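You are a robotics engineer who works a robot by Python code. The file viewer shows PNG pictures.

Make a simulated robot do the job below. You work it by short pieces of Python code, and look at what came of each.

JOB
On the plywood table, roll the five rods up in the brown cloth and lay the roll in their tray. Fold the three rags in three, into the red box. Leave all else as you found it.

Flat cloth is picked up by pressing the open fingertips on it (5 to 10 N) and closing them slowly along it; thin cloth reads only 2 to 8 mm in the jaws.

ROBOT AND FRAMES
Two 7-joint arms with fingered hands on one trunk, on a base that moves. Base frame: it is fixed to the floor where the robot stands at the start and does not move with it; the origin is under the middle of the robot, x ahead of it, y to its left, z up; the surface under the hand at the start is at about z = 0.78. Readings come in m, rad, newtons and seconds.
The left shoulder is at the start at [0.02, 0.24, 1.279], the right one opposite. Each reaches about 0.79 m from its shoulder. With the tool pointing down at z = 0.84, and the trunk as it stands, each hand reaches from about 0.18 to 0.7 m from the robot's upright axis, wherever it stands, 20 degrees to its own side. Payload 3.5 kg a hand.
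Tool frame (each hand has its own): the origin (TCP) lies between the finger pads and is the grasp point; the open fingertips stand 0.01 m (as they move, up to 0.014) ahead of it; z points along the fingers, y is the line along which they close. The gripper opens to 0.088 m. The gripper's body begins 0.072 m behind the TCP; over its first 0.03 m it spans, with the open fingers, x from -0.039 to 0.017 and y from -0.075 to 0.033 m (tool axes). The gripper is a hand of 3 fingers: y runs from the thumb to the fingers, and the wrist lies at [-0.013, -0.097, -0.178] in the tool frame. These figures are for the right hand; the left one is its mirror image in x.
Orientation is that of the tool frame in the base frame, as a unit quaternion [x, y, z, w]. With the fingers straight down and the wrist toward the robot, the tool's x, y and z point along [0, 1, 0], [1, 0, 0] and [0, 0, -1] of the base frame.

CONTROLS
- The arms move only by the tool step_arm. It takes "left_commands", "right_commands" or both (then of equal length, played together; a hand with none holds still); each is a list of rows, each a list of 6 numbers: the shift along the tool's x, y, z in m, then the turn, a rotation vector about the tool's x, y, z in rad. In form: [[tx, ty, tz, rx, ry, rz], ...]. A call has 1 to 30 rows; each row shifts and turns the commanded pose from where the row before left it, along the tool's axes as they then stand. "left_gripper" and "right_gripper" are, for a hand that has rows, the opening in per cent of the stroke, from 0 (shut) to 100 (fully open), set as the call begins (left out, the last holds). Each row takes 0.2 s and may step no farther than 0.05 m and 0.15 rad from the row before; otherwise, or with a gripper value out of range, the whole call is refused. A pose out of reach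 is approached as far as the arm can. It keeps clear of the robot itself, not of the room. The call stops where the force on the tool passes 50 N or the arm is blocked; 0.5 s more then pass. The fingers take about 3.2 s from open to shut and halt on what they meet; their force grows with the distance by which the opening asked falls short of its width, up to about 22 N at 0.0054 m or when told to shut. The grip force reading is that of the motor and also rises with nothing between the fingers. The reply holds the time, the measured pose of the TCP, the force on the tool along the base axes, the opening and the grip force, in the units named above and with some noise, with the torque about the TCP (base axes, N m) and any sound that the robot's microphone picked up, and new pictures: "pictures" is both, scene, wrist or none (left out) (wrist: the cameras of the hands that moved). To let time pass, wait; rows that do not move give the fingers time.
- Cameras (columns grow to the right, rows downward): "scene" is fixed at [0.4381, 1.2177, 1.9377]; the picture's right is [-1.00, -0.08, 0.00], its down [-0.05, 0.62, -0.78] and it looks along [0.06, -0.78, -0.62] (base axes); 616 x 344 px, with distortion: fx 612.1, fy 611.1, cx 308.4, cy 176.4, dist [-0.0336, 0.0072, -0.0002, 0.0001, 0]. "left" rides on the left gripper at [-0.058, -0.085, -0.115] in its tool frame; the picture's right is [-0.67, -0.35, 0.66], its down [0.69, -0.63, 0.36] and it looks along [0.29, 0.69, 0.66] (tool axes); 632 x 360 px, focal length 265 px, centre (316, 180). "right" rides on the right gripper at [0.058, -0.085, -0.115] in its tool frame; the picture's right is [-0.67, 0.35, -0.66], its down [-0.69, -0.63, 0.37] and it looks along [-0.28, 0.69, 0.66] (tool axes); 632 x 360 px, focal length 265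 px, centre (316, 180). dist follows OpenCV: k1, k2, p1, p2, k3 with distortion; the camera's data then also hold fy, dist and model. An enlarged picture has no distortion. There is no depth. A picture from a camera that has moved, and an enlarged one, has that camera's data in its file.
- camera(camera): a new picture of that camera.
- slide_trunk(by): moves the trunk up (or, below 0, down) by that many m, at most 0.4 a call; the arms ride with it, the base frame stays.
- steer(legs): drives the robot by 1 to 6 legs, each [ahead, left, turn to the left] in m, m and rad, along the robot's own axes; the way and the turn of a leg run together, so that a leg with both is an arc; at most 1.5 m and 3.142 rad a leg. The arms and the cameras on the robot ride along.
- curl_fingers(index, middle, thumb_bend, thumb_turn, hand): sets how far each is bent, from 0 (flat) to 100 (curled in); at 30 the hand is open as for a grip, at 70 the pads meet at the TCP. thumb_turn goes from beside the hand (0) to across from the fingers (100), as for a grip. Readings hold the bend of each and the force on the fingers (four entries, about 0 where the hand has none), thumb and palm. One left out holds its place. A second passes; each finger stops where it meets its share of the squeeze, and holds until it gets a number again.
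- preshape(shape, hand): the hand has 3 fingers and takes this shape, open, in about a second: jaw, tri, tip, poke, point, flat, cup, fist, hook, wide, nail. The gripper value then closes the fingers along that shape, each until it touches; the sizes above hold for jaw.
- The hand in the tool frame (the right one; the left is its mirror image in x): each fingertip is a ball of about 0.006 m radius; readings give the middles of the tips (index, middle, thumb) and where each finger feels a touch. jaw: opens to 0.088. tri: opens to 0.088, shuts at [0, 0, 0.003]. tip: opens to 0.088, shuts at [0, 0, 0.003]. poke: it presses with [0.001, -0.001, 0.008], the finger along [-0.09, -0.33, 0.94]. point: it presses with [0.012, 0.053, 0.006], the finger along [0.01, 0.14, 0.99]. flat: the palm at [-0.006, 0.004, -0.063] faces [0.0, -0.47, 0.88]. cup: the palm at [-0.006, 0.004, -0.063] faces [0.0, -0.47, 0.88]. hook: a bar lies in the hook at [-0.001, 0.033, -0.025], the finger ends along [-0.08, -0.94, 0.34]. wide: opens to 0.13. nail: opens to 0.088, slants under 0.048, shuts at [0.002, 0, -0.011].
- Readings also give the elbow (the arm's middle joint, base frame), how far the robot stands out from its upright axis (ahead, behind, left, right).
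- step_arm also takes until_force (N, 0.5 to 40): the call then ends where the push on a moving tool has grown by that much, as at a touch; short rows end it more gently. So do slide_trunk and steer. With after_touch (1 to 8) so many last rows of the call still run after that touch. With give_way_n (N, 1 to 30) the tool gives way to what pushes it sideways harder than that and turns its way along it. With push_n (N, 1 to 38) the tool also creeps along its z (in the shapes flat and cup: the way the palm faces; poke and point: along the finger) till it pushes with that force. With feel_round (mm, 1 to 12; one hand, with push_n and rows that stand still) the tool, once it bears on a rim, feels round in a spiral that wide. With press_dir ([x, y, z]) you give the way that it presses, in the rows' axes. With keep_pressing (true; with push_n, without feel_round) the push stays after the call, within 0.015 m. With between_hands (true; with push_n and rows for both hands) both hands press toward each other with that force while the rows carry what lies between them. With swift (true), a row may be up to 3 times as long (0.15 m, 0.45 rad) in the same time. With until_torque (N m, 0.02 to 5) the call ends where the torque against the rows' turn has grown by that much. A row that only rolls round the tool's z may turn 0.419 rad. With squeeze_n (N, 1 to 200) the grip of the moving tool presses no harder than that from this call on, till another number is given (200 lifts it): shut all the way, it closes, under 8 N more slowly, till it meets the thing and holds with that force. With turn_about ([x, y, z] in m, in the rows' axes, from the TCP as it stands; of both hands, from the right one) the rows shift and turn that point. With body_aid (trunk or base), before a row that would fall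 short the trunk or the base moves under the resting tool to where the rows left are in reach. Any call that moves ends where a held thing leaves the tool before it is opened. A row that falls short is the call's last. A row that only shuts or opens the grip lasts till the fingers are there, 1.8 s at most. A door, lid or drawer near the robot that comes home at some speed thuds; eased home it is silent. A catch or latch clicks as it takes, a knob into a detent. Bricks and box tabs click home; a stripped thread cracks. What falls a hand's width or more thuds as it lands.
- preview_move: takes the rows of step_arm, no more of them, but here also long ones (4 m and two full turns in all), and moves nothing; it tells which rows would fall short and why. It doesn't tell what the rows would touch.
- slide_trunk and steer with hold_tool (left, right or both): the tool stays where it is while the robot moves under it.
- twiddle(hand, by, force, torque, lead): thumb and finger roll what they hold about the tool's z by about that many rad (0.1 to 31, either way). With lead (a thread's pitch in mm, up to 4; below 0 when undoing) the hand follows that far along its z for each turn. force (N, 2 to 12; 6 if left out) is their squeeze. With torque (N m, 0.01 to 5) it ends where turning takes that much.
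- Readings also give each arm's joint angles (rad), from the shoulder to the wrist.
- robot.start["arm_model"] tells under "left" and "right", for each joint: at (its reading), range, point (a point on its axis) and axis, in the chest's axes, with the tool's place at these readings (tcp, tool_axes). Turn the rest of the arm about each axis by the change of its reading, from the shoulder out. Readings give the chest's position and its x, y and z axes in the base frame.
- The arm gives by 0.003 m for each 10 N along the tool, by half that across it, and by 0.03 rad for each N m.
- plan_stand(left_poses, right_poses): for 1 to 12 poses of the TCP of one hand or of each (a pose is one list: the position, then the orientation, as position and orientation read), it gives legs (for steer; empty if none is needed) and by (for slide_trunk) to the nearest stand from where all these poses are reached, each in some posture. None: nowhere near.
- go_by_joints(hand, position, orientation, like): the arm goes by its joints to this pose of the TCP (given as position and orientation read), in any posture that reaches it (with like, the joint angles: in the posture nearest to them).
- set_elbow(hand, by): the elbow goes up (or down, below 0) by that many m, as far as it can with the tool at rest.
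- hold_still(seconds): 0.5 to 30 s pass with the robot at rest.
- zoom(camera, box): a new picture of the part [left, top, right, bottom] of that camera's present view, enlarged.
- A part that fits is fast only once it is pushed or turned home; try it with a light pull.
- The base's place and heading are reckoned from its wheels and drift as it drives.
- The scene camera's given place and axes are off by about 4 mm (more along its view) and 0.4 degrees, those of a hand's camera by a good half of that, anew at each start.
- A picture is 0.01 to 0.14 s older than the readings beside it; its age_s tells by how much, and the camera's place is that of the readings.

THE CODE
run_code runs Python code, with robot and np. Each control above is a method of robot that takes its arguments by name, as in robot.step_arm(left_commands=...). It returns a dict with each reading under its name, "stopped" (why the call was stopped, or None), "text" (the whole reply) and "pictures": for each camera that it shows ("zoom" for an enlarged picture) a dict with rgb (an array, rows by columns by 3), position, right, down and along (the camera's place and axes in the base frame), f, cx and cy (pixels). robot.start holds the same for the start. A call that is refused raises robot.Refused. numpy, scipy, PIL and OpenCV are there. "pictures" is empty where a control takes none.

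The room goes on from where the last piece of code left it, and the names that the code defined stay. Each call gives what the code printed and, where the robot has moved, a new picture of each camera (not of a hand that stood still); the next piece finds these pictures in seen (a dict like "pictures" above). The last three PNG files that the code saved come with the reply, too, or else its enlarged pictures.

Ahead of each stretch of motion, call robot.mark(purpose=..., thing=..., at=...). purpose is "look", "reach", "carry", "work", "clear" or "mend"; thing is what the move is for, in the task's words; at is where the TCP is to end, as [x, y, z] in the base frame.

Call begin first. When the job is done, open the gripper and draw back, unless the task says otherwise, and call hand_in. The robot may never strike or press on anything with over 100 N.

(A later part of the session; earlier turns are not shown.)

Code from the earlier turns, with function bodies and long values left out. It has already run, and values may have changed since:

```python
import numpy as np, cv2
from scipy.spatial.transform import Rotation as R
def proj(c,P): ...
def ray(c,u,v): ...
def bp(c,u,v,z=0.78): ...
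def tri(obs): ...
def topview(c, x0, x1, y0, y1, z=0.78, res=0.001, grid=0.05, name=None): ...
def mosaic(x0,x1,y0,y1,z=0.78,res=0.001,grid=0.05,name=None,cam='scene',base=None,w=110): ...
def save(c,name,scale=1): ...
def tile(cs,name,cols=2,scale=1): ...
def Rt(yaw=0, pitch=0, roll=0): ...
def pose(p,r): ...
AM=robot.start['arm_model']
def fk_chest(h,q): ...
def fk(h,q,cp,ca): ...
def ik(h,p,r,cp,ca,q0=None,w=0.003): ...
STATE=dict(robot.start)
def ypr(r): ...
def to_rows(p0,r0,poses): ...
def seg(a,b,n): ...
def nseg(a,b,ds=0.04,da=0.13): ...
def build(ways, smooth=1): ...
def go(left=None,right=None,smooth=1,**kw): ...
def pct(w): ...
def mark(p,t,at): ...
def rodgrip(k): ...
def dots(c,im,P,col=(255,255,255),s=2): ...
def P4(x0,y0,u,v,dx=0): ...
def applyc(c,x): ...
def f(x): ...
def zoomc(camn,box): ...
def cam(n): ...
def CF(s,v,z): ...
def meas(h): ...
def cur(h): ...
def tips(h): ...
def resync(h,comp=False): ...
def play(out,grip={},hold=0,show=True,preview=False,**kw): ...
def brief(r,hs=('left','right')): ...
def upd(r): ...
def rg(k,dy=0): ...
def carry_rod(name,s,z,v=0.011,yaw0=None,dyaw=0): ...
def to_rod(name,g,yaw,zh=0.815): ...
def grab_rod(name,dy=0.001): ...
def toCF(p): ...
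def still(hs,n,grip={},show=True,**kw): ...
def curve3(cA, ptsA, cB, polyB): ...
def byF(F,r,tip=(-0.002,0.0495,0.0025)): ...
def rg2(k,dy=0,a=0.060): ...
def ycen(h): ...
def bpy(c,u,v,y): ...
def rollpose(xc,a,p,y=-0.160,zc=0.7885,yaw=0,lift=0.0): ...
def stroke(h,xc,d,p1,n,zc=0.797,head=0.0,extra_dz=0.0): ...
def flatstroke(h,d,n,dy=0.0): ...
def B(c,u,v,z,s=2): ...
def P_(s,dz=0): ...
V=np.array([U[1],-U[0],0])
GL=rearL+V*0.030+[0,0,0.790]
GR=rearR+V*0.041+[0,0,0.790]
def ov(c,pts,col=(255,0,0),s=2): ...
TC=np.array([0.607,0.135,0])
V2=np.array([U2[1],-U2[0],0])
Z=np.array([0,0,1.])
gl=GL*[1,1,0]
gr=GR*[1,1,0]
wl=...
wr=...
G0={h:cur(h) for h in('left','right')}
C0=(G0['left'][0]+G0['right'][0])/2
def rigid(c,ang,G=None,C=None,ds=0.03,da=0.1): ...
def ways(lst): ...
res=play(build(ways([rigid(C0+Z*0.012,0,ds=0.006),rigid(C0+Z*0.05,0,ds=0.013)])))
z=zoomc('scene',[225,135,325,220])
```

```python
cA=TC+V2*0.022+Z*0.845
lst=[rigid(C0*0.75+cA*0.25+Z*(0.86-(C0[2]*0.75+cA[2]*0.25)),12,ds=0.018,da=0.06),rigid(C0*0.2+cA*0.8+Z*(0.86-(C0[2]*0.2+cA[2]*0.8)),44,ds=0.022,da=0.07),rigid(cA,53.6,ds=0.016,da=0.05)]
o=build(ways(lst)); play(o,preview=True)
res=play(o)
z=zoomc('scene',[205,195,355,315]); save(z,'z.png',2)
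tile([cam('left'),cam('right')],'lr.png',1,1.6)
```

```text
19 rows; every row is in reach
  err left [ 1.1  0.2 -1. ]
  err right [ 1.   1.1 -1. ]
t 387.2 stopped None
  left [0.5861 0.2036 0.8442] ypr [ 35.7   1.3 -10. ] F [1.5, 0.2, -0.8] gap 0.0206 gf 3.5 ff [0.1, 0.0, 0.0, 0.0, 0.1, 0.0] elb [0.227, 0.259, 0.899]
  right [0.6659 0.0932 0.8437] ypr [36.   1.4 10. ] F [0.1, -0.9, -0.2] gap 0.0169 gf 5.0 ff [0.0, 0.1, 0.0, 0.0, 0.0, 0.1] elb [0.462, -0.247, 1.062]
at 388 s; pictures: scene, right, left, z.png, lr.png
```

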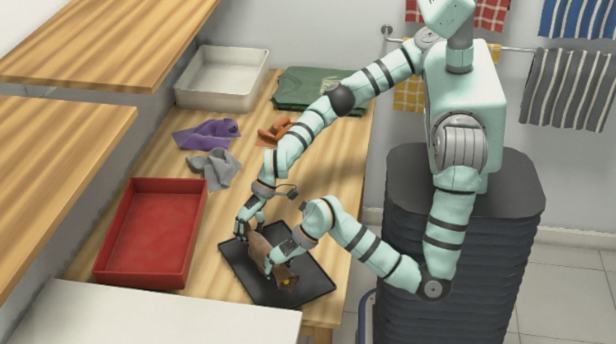

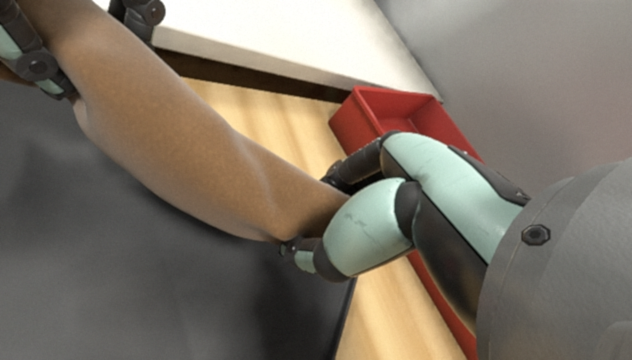

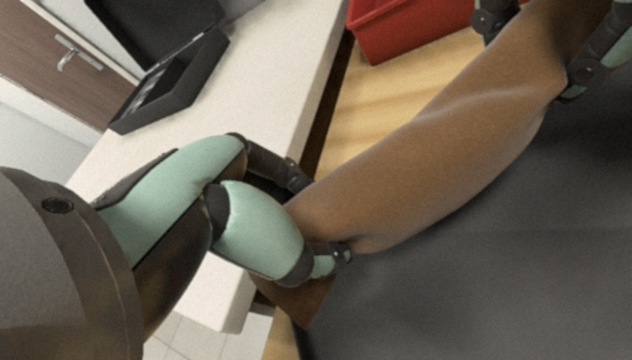

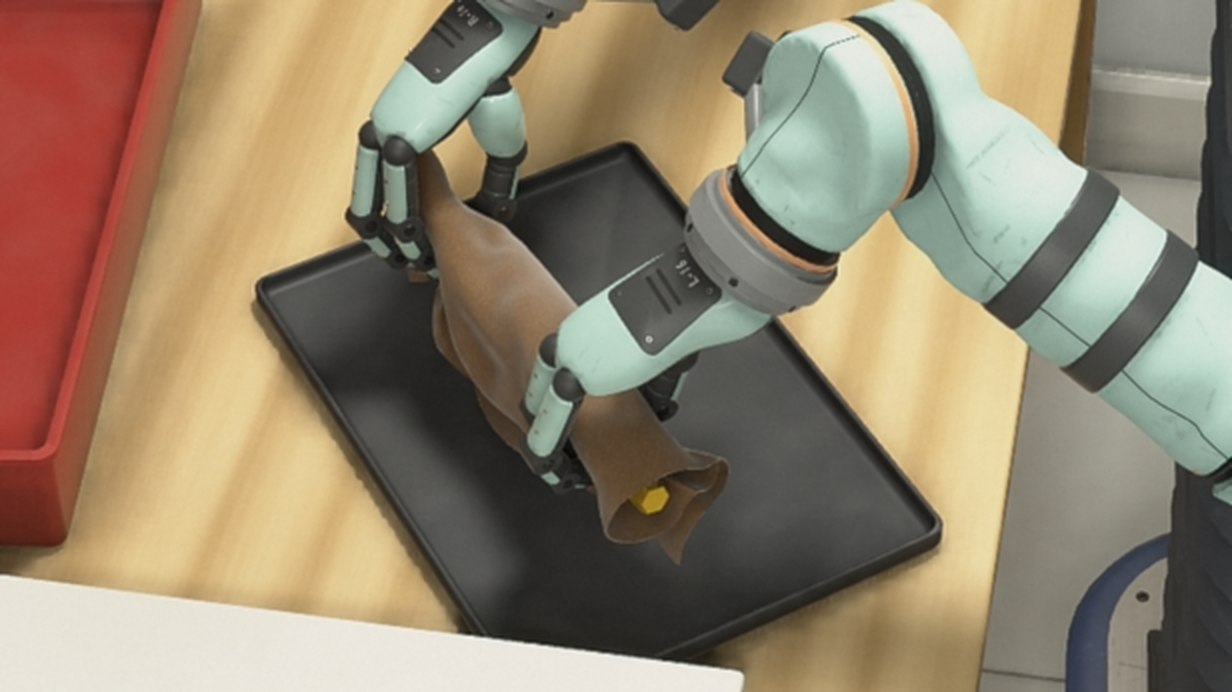

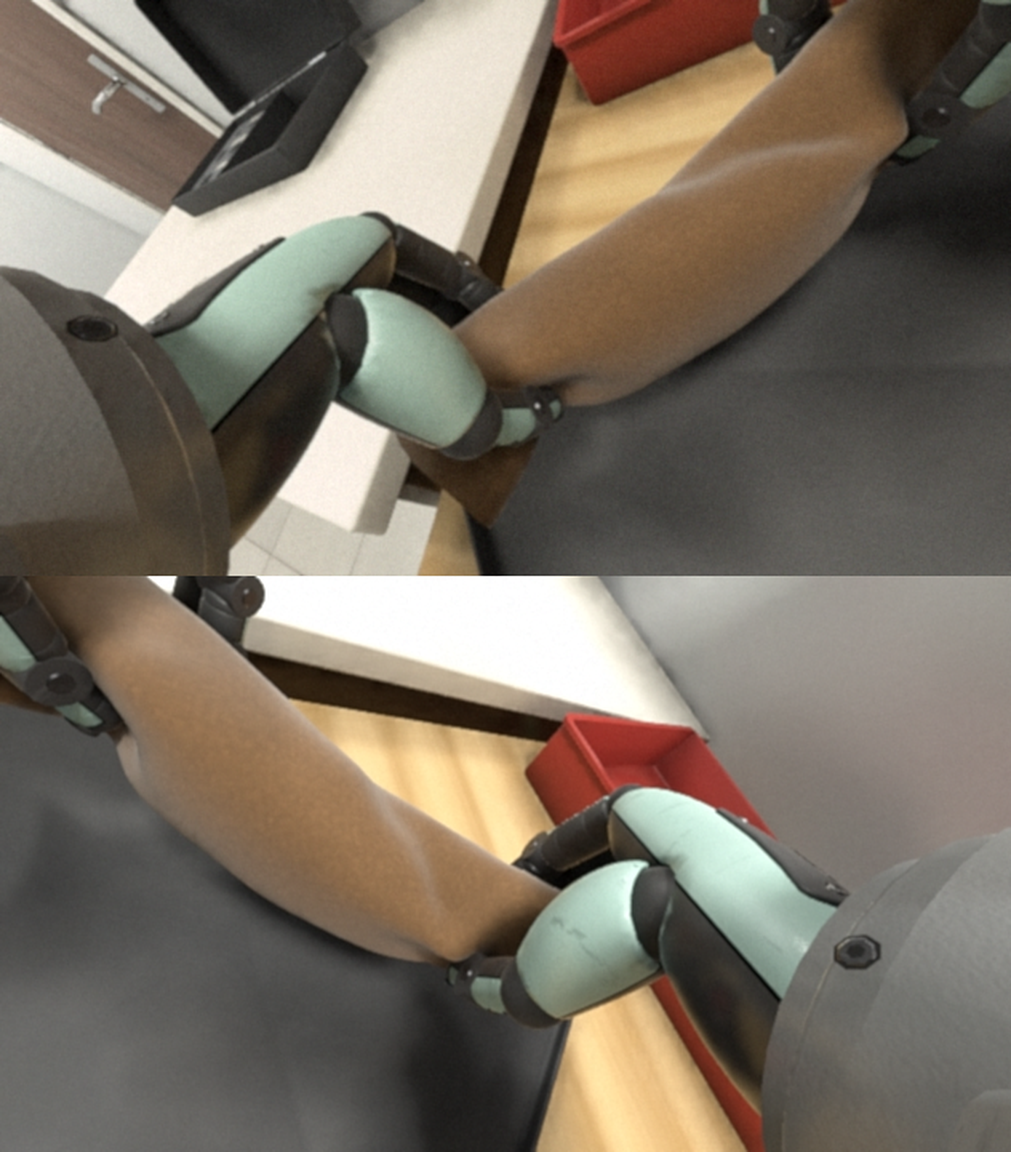

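```python
lst=[rigid(TC+V2*0.022+Z*0.826,53.6,ds=0.01),rigid(TC+V2*0.006+Z*0.808,53.6,ds=0.007),rigid(TC-V2*0.006+Z*0.7985,53.6,ds=0.005)]
res=play(build(ways(lst)),hold=2)
z=zoomc('scene',[225,215,335,305]); save(z,'z.png',2)
tile([cam('left'),cam('right')],'lr.png',1,1.6)
```

```text
err left [ 0.8  0.6 -0.3]
  err right [ 0.4 -0.1 -1.1]
t 391.6 stopped None
  left [0.563  0.1878 0.7984] ypr [ 35.7   1.3 -10. ] F [0.85, 1.01, 1.0] gap 0.0206 gf 3.9 ff [0.2, 0.0, 0.0, 0.0, 0.0, 0.1] elb [0.192, 0.254, 0.893]
  right [0.6425 0.0758 0.7971] ypr [36.2  1.5  9.9] F [0.0, -0.1, 1.18] gap 0.0168 gf 3.9 ff [0.0, 0.0, 0.1, 0.0, 0.0, 0.0] elb [0.467, -0.268, 1.056]
at 392 s; pictures: scene, right, left, z.png, lr.png
```

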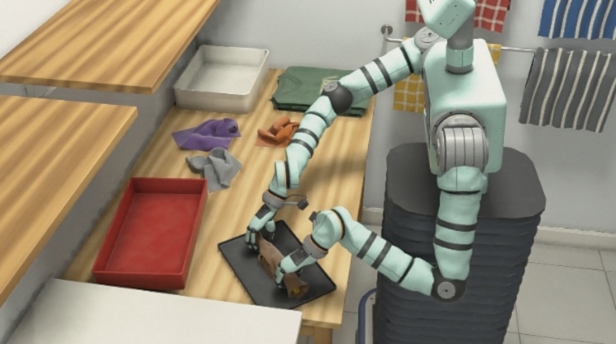

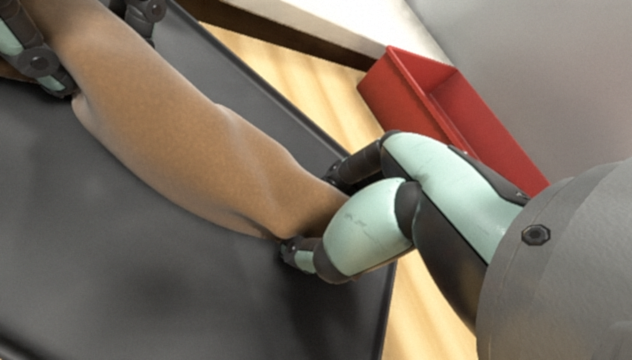

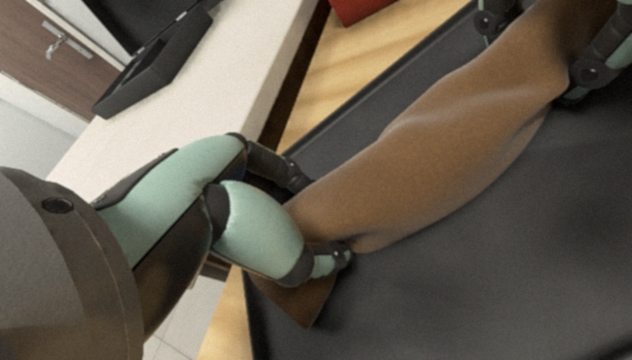

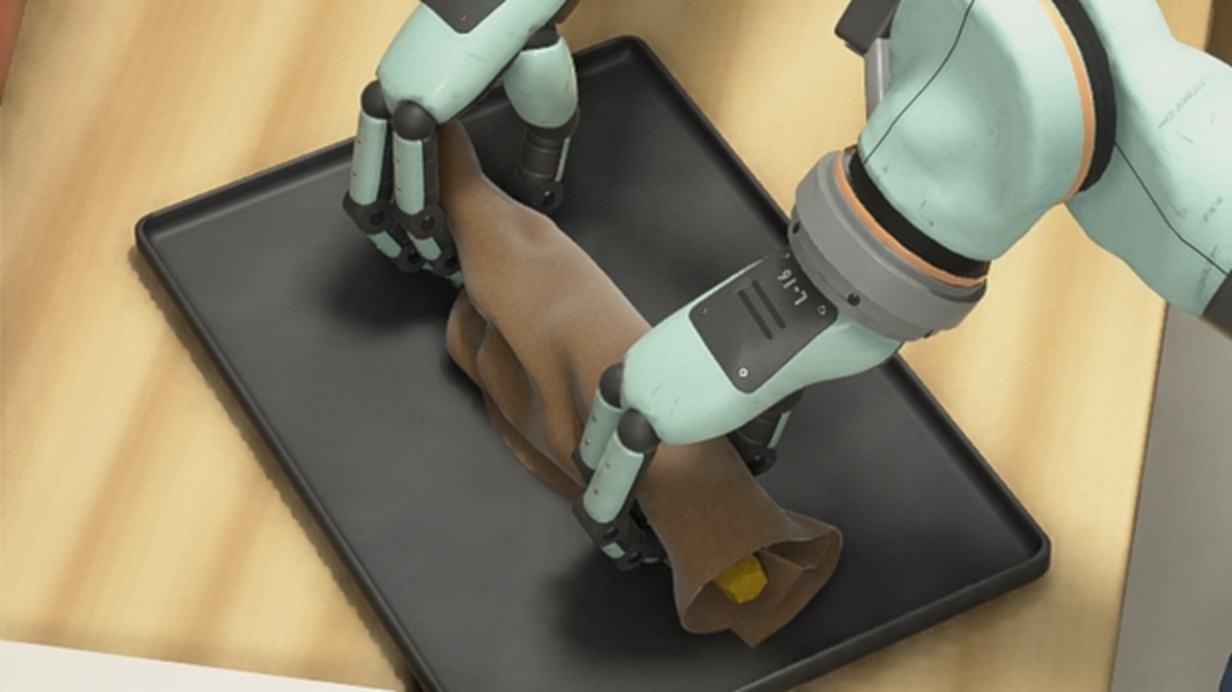

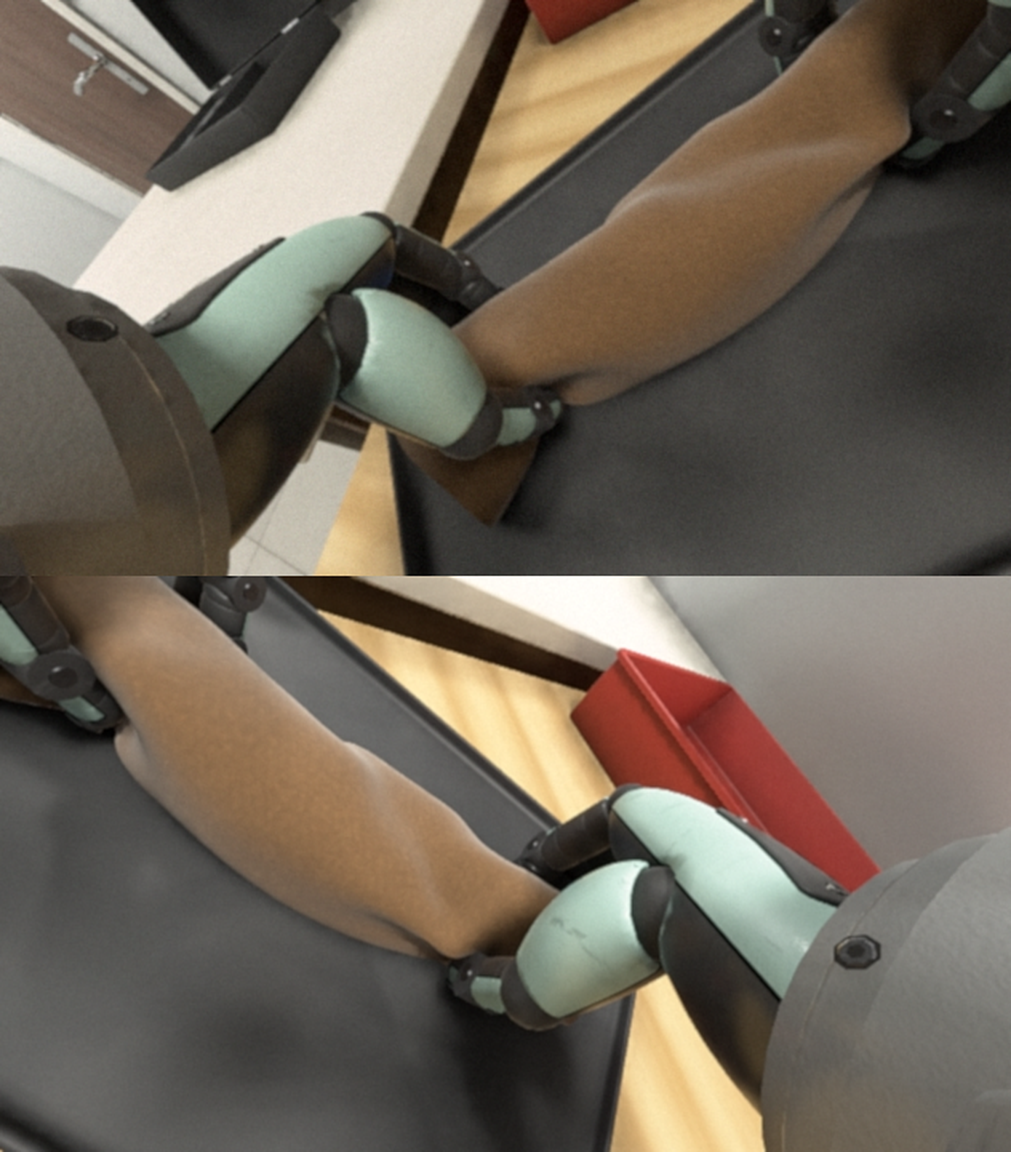

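```python
mark('clear','roll of rods',cur('right')[0]+Z*0.07)
res=still(['left','right'],8,grip={'left':pct(0.066),'right':pct(0.066)})
z0=zoomc('scene',[225,215,335,305])
if not res['stopped']:
    pl,rl=cur('left'); pr,rr=cur('right')
    res=go(left=[(pl+Z*0.035,rl,0.012),(pl+Z*0.07+[0,-0.01,0],Rt(25,1,-8),0.025)],right=[(pr+Z*0.035,rr,0.012),(pr+Z*0.07+[0.01,-0.05,0],Rt(36,1,5),0.025)],grip={'left':pct(0.074),'right':pct(0.074)})
z=zoomc('scene',[225,215,335,305]); tile([z0,z],'z.png',1,1.6)
tile([cam('left'),cam('right')],'lr.png',1,1.6)
```

```text
t 394.6 stopped None
  left [0.563  0.1871 0.7981] ypr [ 35.7   1.3 -10. ] F [0.98, 0.89, 0.58] gap 0.0643 gf 0.1 ff [0.0, 0.1, 0.0, 0.0, 0.0, 0.0] elb [0.192, 0.254, 0.893]
  right [0.6426 0.0757 0.7973] ypr [36.   1.4  9.9] F [-0.84, 0.54, 0.65] gap 0.0663 gf 0.2 ff [0.0, 0.0, 0.0, 0.0, 0.1, 0.1] elb [0.467, -0.268, 1.056]
  err left [ 0.4 -0.5  0.2]
  err right [ 0.3 -0.7 -0.3]
t 396.3 stopped None
  left [0.5626 0.1767 0.8689] ypr [24.9  1.1 -8.1] F [-2.0, 0.2, -0.5] gap 0.0723 gf 0.1 ff [0.0, 0.0, 0.1, 0.0, 0.1, 0.0] elb [0.223, 0.265, 0.901]
  right [0.6524 0.0252 0.8679] ypr [36.2  1.   5. ] F [0.6, -0.7, 0.4] gap 0.074 gf 0.0 ff [0.1, 0.1, 0.0, 0.0, 0.1, 0.0] elb [0.494, -0.325, 1.096]
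at 396 s; pictures: scene, right, left, z.png, lr.png
```

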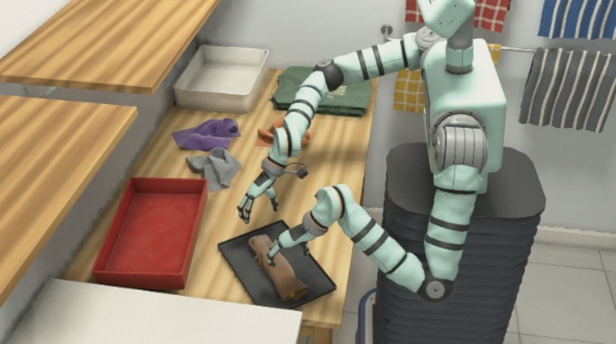

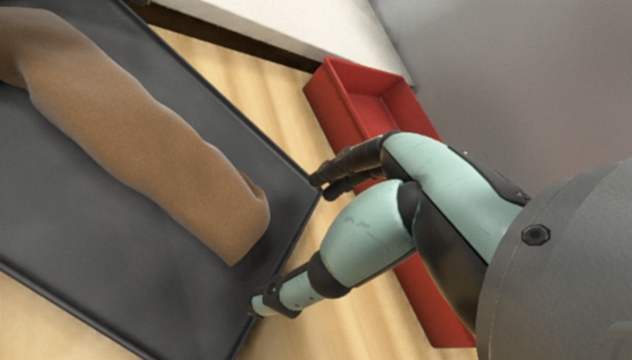

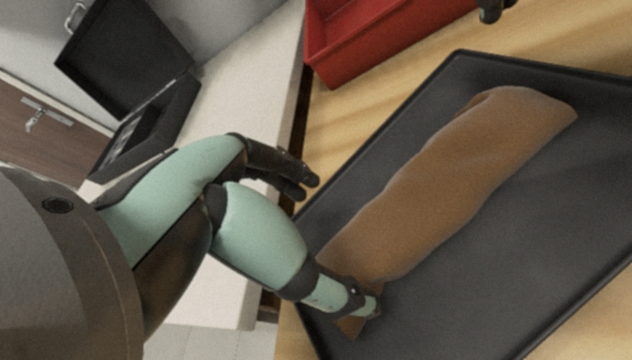

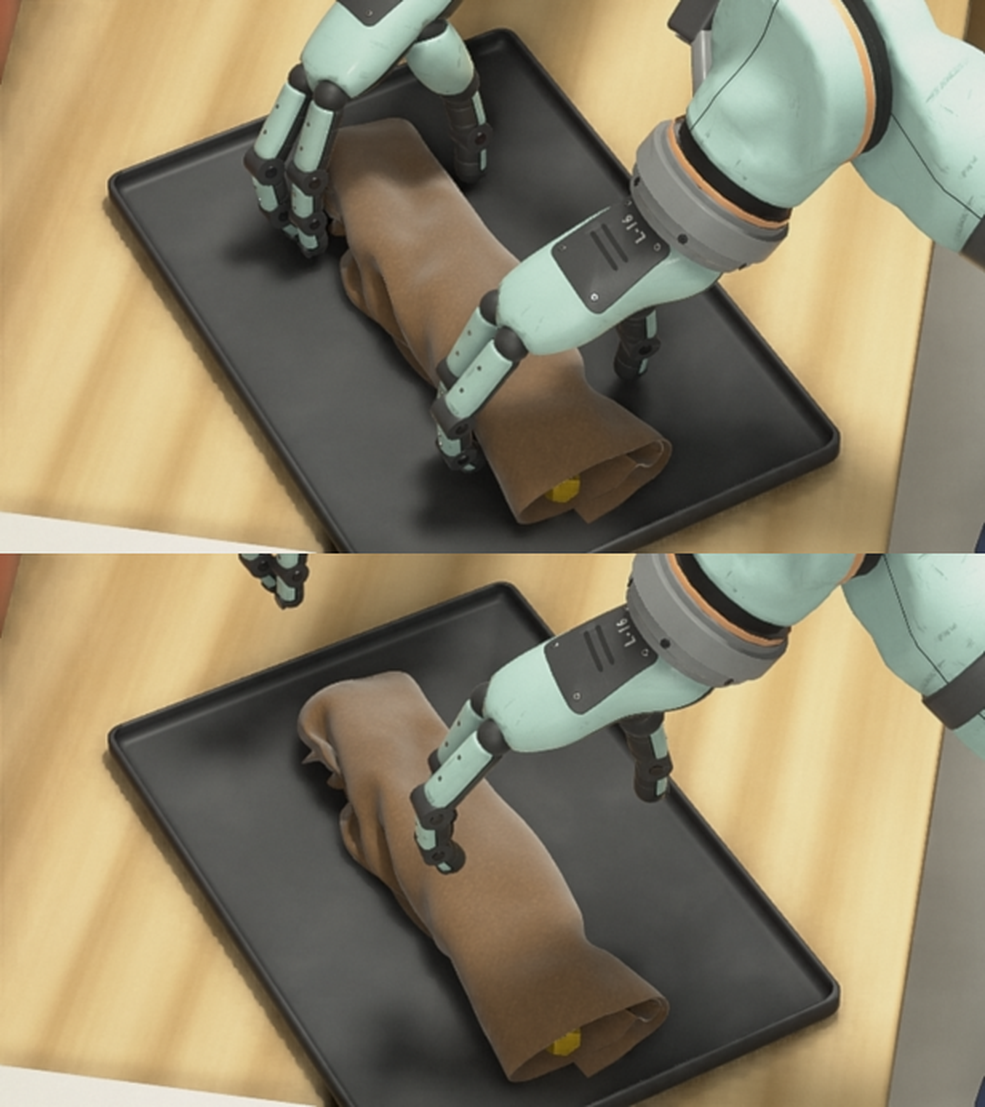

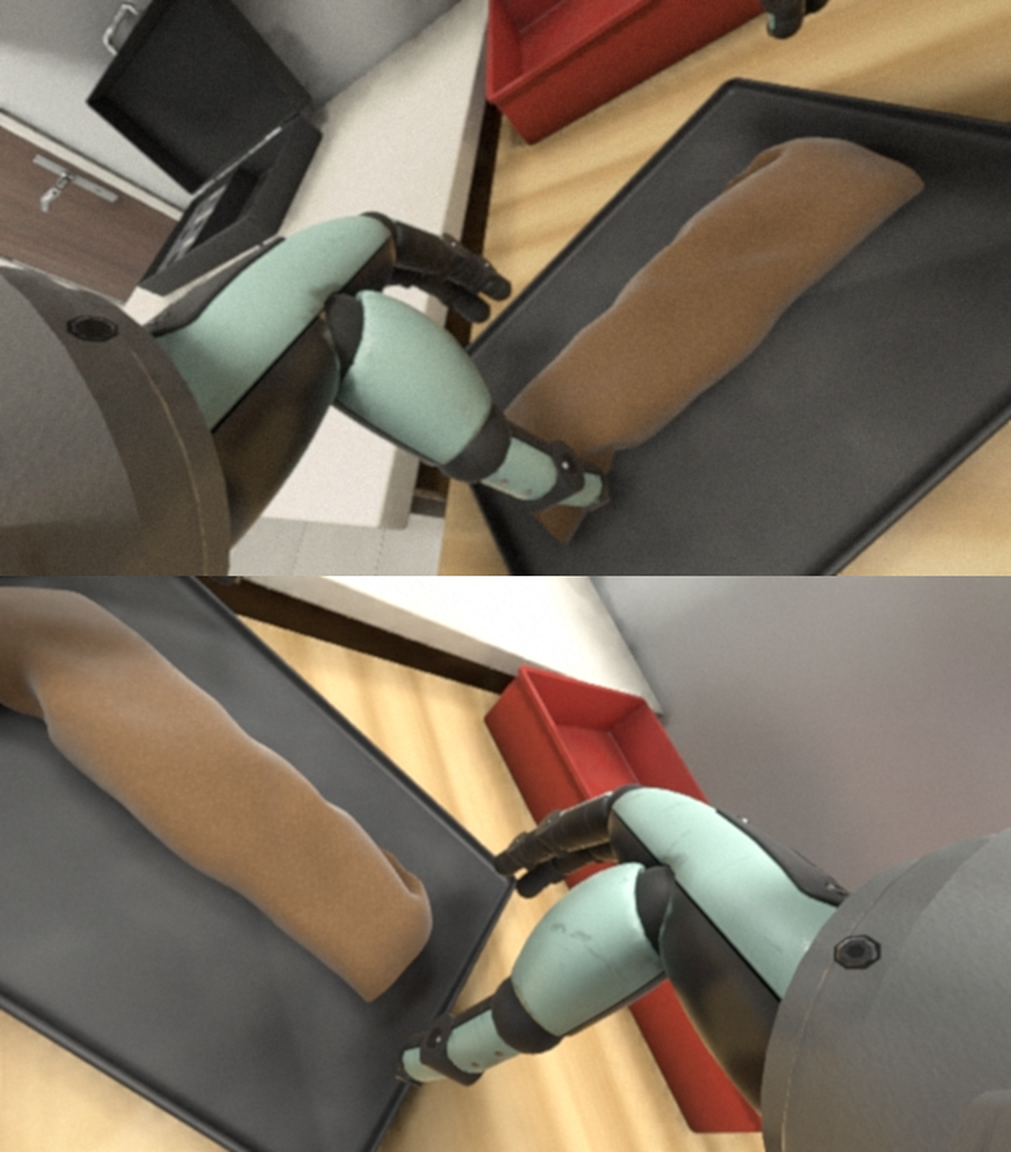

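```python
mosaic(0.50,1.08,-0.62,-0.10,z=0.785,res=0.0005,grid=0.05,name='m.png')
zo=zoomc('scene',[250,108,320,155]); zg=zoomc('scene',[180,142,250,196]); zp=zoomc('scene',[168,110,246,156])
tile([zg,zp],'g.png',1,1.8)
mosaic(0.78,1.12,-0.2,0.3,z=0.83,res=0.0006,grid=0.05,name='b.png')
print([l for l in res['text'].split('\n') if l.startswith(('trunk','chest','robot x','stands'))])
print({k:v for k,v in robot.start.items() if 'chest' in k or 'trunk' in k}); print({k:v for k,v in STATE.items() if 'chest' in k or 'trunk' in k or 'robot' in k or 'stands' in k})
```

```text
['trunk travel left (down, up): [-0.245, 0.21]', 'robot x, y, heading: [0.1398, -0.1222, -0.006]', 'stands out: [0.58, 0.24, 0.46, 0.3]', 'chest position: [0.1471, -0.1189, 1.1681]', 'chest axes: [[0.9927, -0.0014, -0.1204], [0.0013, 1.0, -0.001], [0.1204, 0.0008, 0.9927]]']
{'trunk travel left (down, up)': [-0.354, 0.101], 'chest position': [-0.0199, -0.0003, 1.2792], 'chest axes': [[0.9996, 0.0, -0.0296], [0.0, 1.0, 0.0003], [0.0296, -0.0003, 0.9996]]}
{'trunk travel left (down, up)': [-0.245, 0.21], 'robot x, y, heading': [0.1398, -0.1222, -0.006], 'stands out': [0.58, 0.24, 0.46, 0.3], 'chest position': [0.1471, -0.1189, 1.1681], 'chest axes': [[0.9927, -0.0014, -0.1204], [0.0013, 1.0, -0.001], [0.1204, 0.0008, 0.9927]]}
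at 396 s; pictures: m.png, g.png, b.png
```

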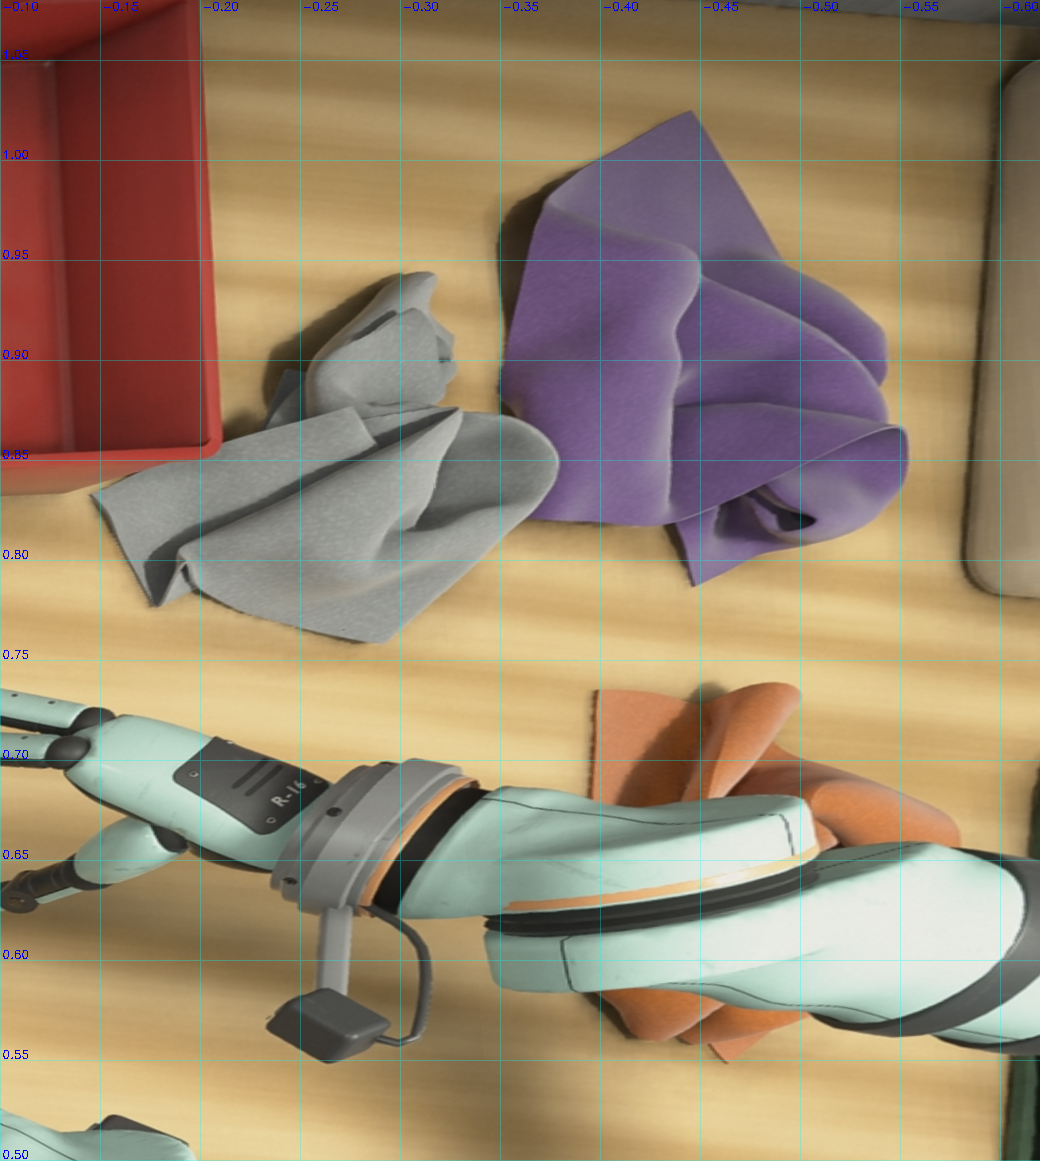

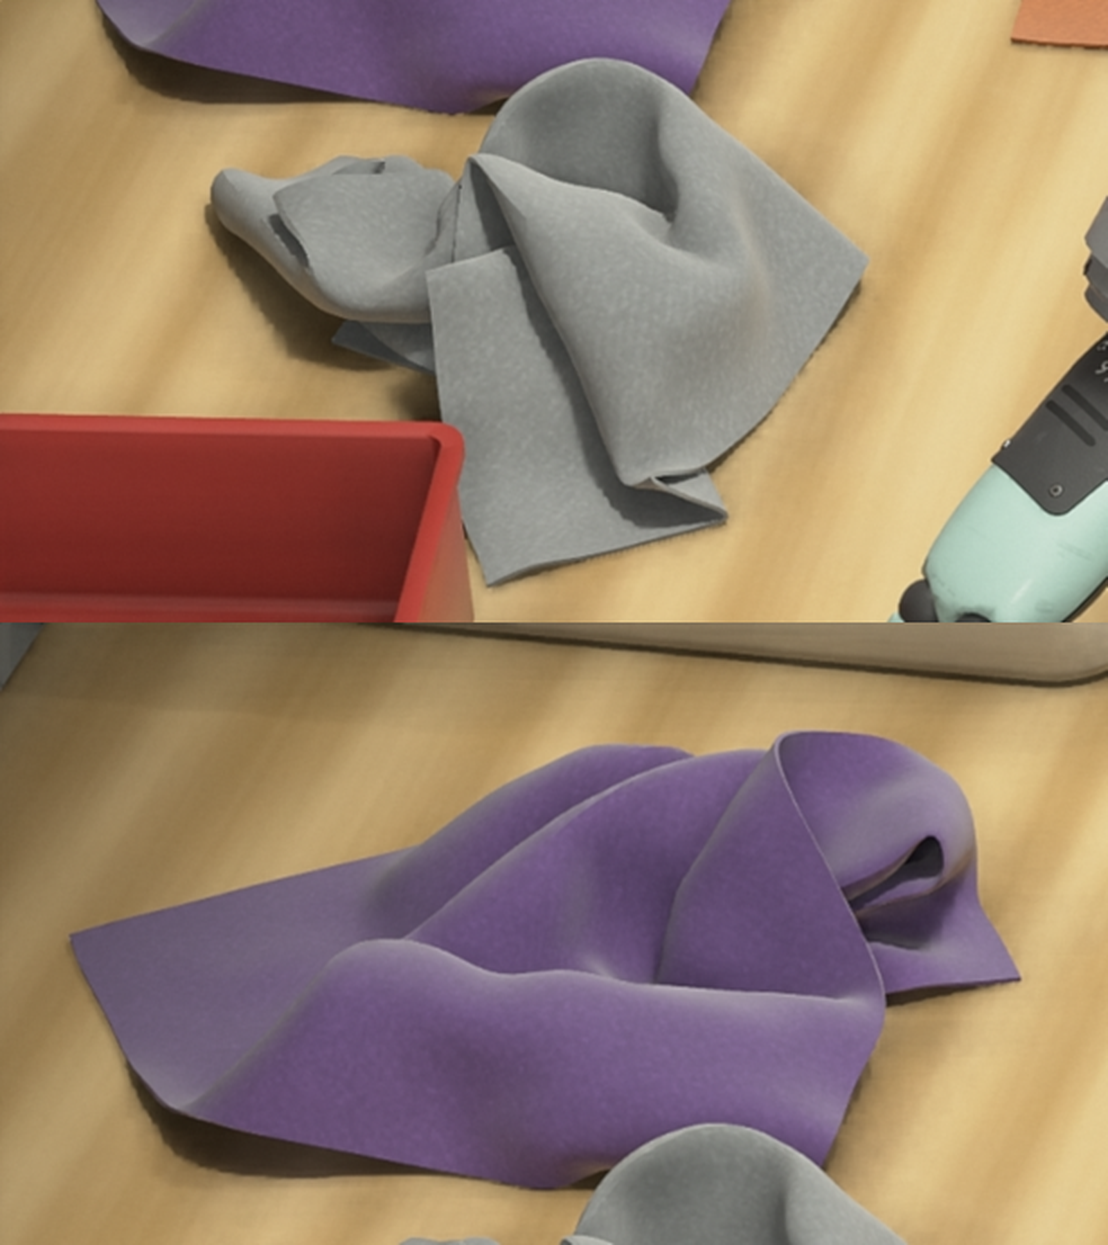

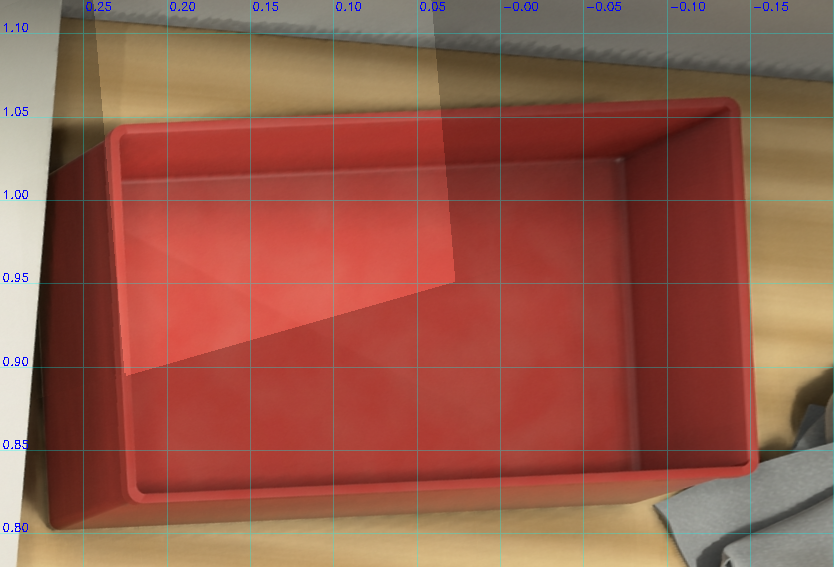

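```python
sb=zoomc('scene',[80,168,220,298]); save(sb,'sb.png',2)
rb=zoomc('right',[290,40,490,360]); save(rb,'rb.png',2)
lb=zoomc('left',[290,0,490,110]); save(lb,'lb.png',2)
print(sb['rgb'].shape,rb['rgb'].shape,lb['rgb'].shape)
```

```text
(346, 616, 3) (360, 632, 3) (360, 632, 3)
at 396 s; pictures: sb.png, rb.png, lb.png
```

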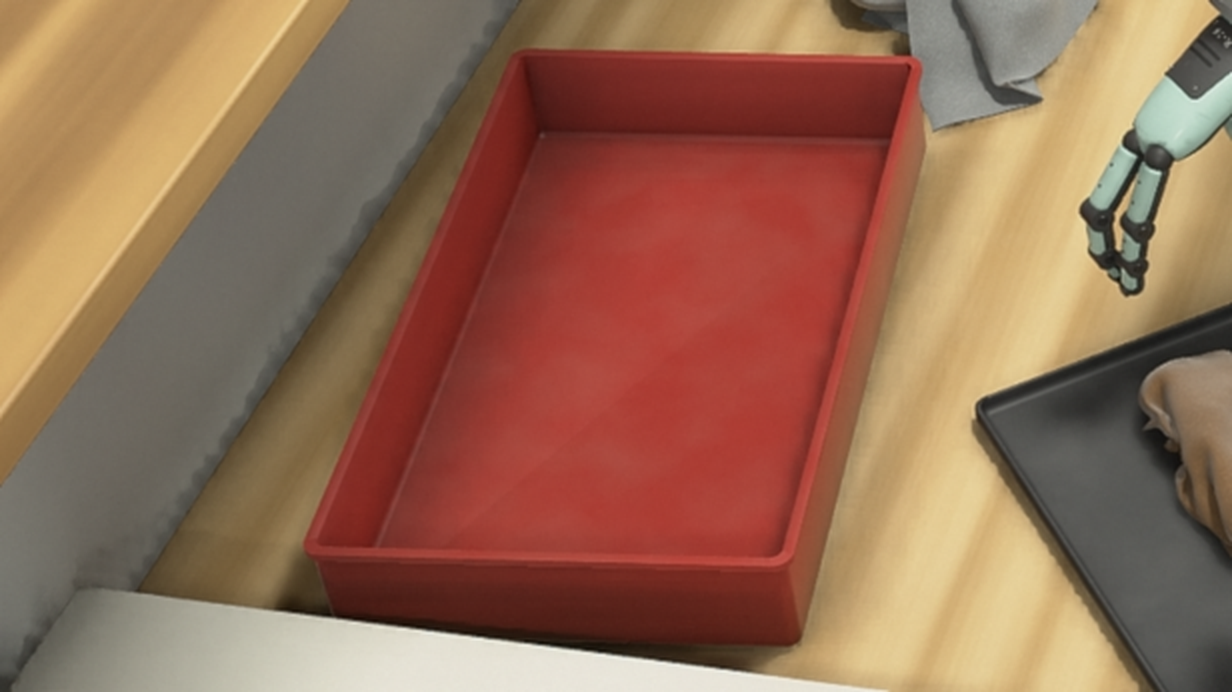

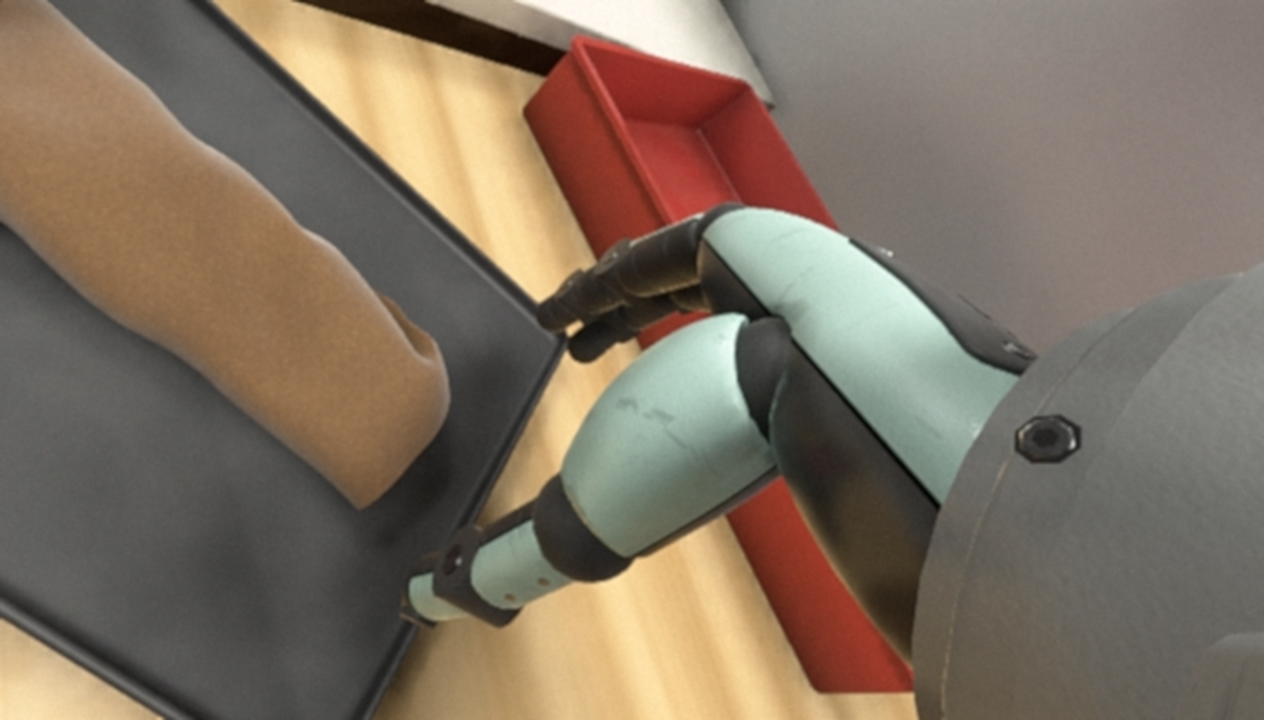

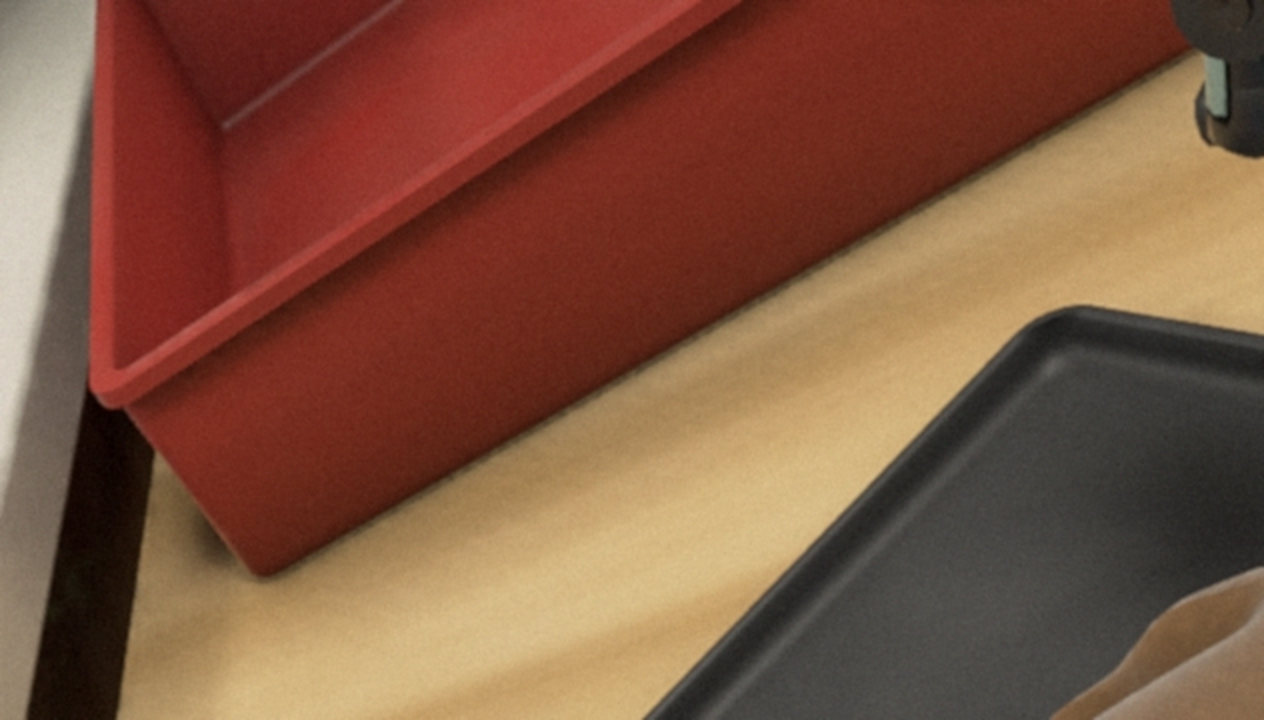

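```python
def T2(*obs): 
    p,e=tri([(c,u/2,v/2) for c,u,v in obs]); return p.round(4),np.round(e,4)
print('rim near-left',T2((sb,784,560),(rb,579,41),(lb,106,380)))
print('rim far-left',T2((sb,313,546),(rb,744,84)))
print('foot near-left',T2((sb,797,644),(rb,525,110),(lb,262,576)))
print('floor far-left',T2((rb,699,127),(lb,223,127)))
zr_=T2((sb,784,560),(rb,579,41),(lb,106,380))[0][2]
for n,(u,v) in dict(nr=(914,61),fr=(518,53),nl=(784,560),fl=(313,546)).items(): print(n,B(sb,u,v,zr_))
print('floor far-right',B(sb,543,133,0.783),'foot near-right',B(rb,818,691,0.78),B(sb,925,150,0.78))
def stand(L,Rr):
    r=robot.plan_stand(left_poses=[pose(*a) for a in L],right_poses=[pose(*a) for a in Rr]); return r['text'].split('\n')[0:2]
for x,yaw,pit,rol in[(0.93,0,0,0),(0.93,0,15,0),(0.93,0,25,0),(0.93,45,10,0),(0.88,0,0,0),(0.98,0,25,0)]:
    print(x,yaw,pit,stand([([x,0.16,0.795],Rt(-yaw,pit,0))],[([x,-0.05,0.795],Rt(yaw,pit,0))]))
```

```text
rim near-left (array([0.8202, 0.2242, 0.8362]), array([0.0009, 0.0012, 0.0008]))
rim far-left (array([1.0357, 0.2354, 0.8353]), array([0.0015, 0.0015]))
foot near-left (array([0.8218, 0.2232, 0.7781]), array([0.0012, 0.0019, 0.0008]))
floor far-left (array([1.0268, 0.229 , 0.7854]), array([0.0016, 0.0016]))
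nr [ 0.8376 -0.1431  0.8362]
fr [ 1.0551 -0.1315  0.8362]
nl [0.8193 0.2249 0.8362]
fl [1.0366 0.2345 0.8362]
floor far-right [ 1.049  -0.1275  0.783 ] foot near-right [ 0.8405 -0.1411  0.78  ] [ 0.8352 -0.1346  0.78  ]
0.93 0 0 ['legs: [[0.15, 0.075, 0.0]]', 'by: -0.1']
0.93 0 15 ['legs: [[0.075, 0.075, 0.0]]', 'by: -0.2']
0.93 0 25 ['legs: [[0.075, 0.075, 0.0]]', 'by: -0.2']
0.93 45 10 ['legs: [[0.15, 0.075, 0.0]]', 'by: -0.1']
0.88 0 0 ['legs: [[0.075, 0.075, 0.0]]', 'by: -0.2']
0.98 0 25 ['legs: [[0.075, 0.075, 0.0]]', 'by: -0.2']
at 396 s; pictures: scene
```

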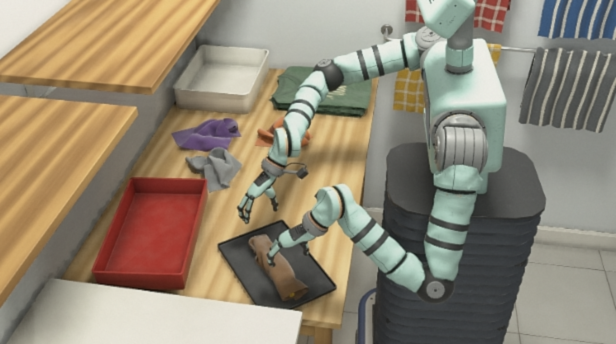

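```python
sk=zoomc('scene',[330,120,580,344]); save(sk,'sk.png',2)
for h in('right',):
    m=AM[h]; print(np.array(m['point']).round(3)); print(np.array(m['range']).round(2)); print(np.round(m['axis'],2)); print(m['at'])
cp=np.array(STATE['chest position']); ca=np.array(STATE['chest axes'])
for h in('left','right'):
    k=[k for k in STATE if k.startswith(h) and 'joint' in k]; print(k, [STATE[x] for x in k])
print(sk['rgb'].shape)
```

```text
[[ 0.038 -0.173  0.001]
 [ 0.043 -0.24   0.002]
 [ 0.062 -0.246 -0.086]
 [ 0.136 -0.255 -0.286]
 [ 0.225 -0.238 -0.255]
 [ 0.377 -0.203 -0.139]
 [ 0.412 -0.203 -0.182]]
[[-1.15  2.97]
 [-0.4   2.57]
 [-2.57  2.57]
 [ 0.03  2.51]
 [-2.86  2.86]
 [-2.86  2.86]
 [-3.    3.  ]]
[[-0.   -0.96  0.3 ]
 [-0.98 -0.07 -0.21]
 [ 0.22 -0.06 -0.97]
 [ 0.15 -0.98  0.1 ]
 [ 0.78  0.18  0.59]
 [ 0.79 -0.62 -0.01]
 [ 0.63  0.   -0.78]]
[0.22183, 0.07138, -0.10263, 2.00573, 0.5805, -1.87204, 0.7744]
['left_joint angles', "left joints allow a turn about the tool's z of"] [[0.131, 0.511, -0.035, 2.286, 0.855, -1.983, 1.457], [5.411, -1.222]]
['right_joint angles', "right joints allow a turn about the tool's z of"] [[1.429, 0.25, -1.37, 1.306, 1.143, -1.042, 1.223], [1.222, -1.222]]
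(346, 616, 3)
at 396 s; pictures: sk.png
```

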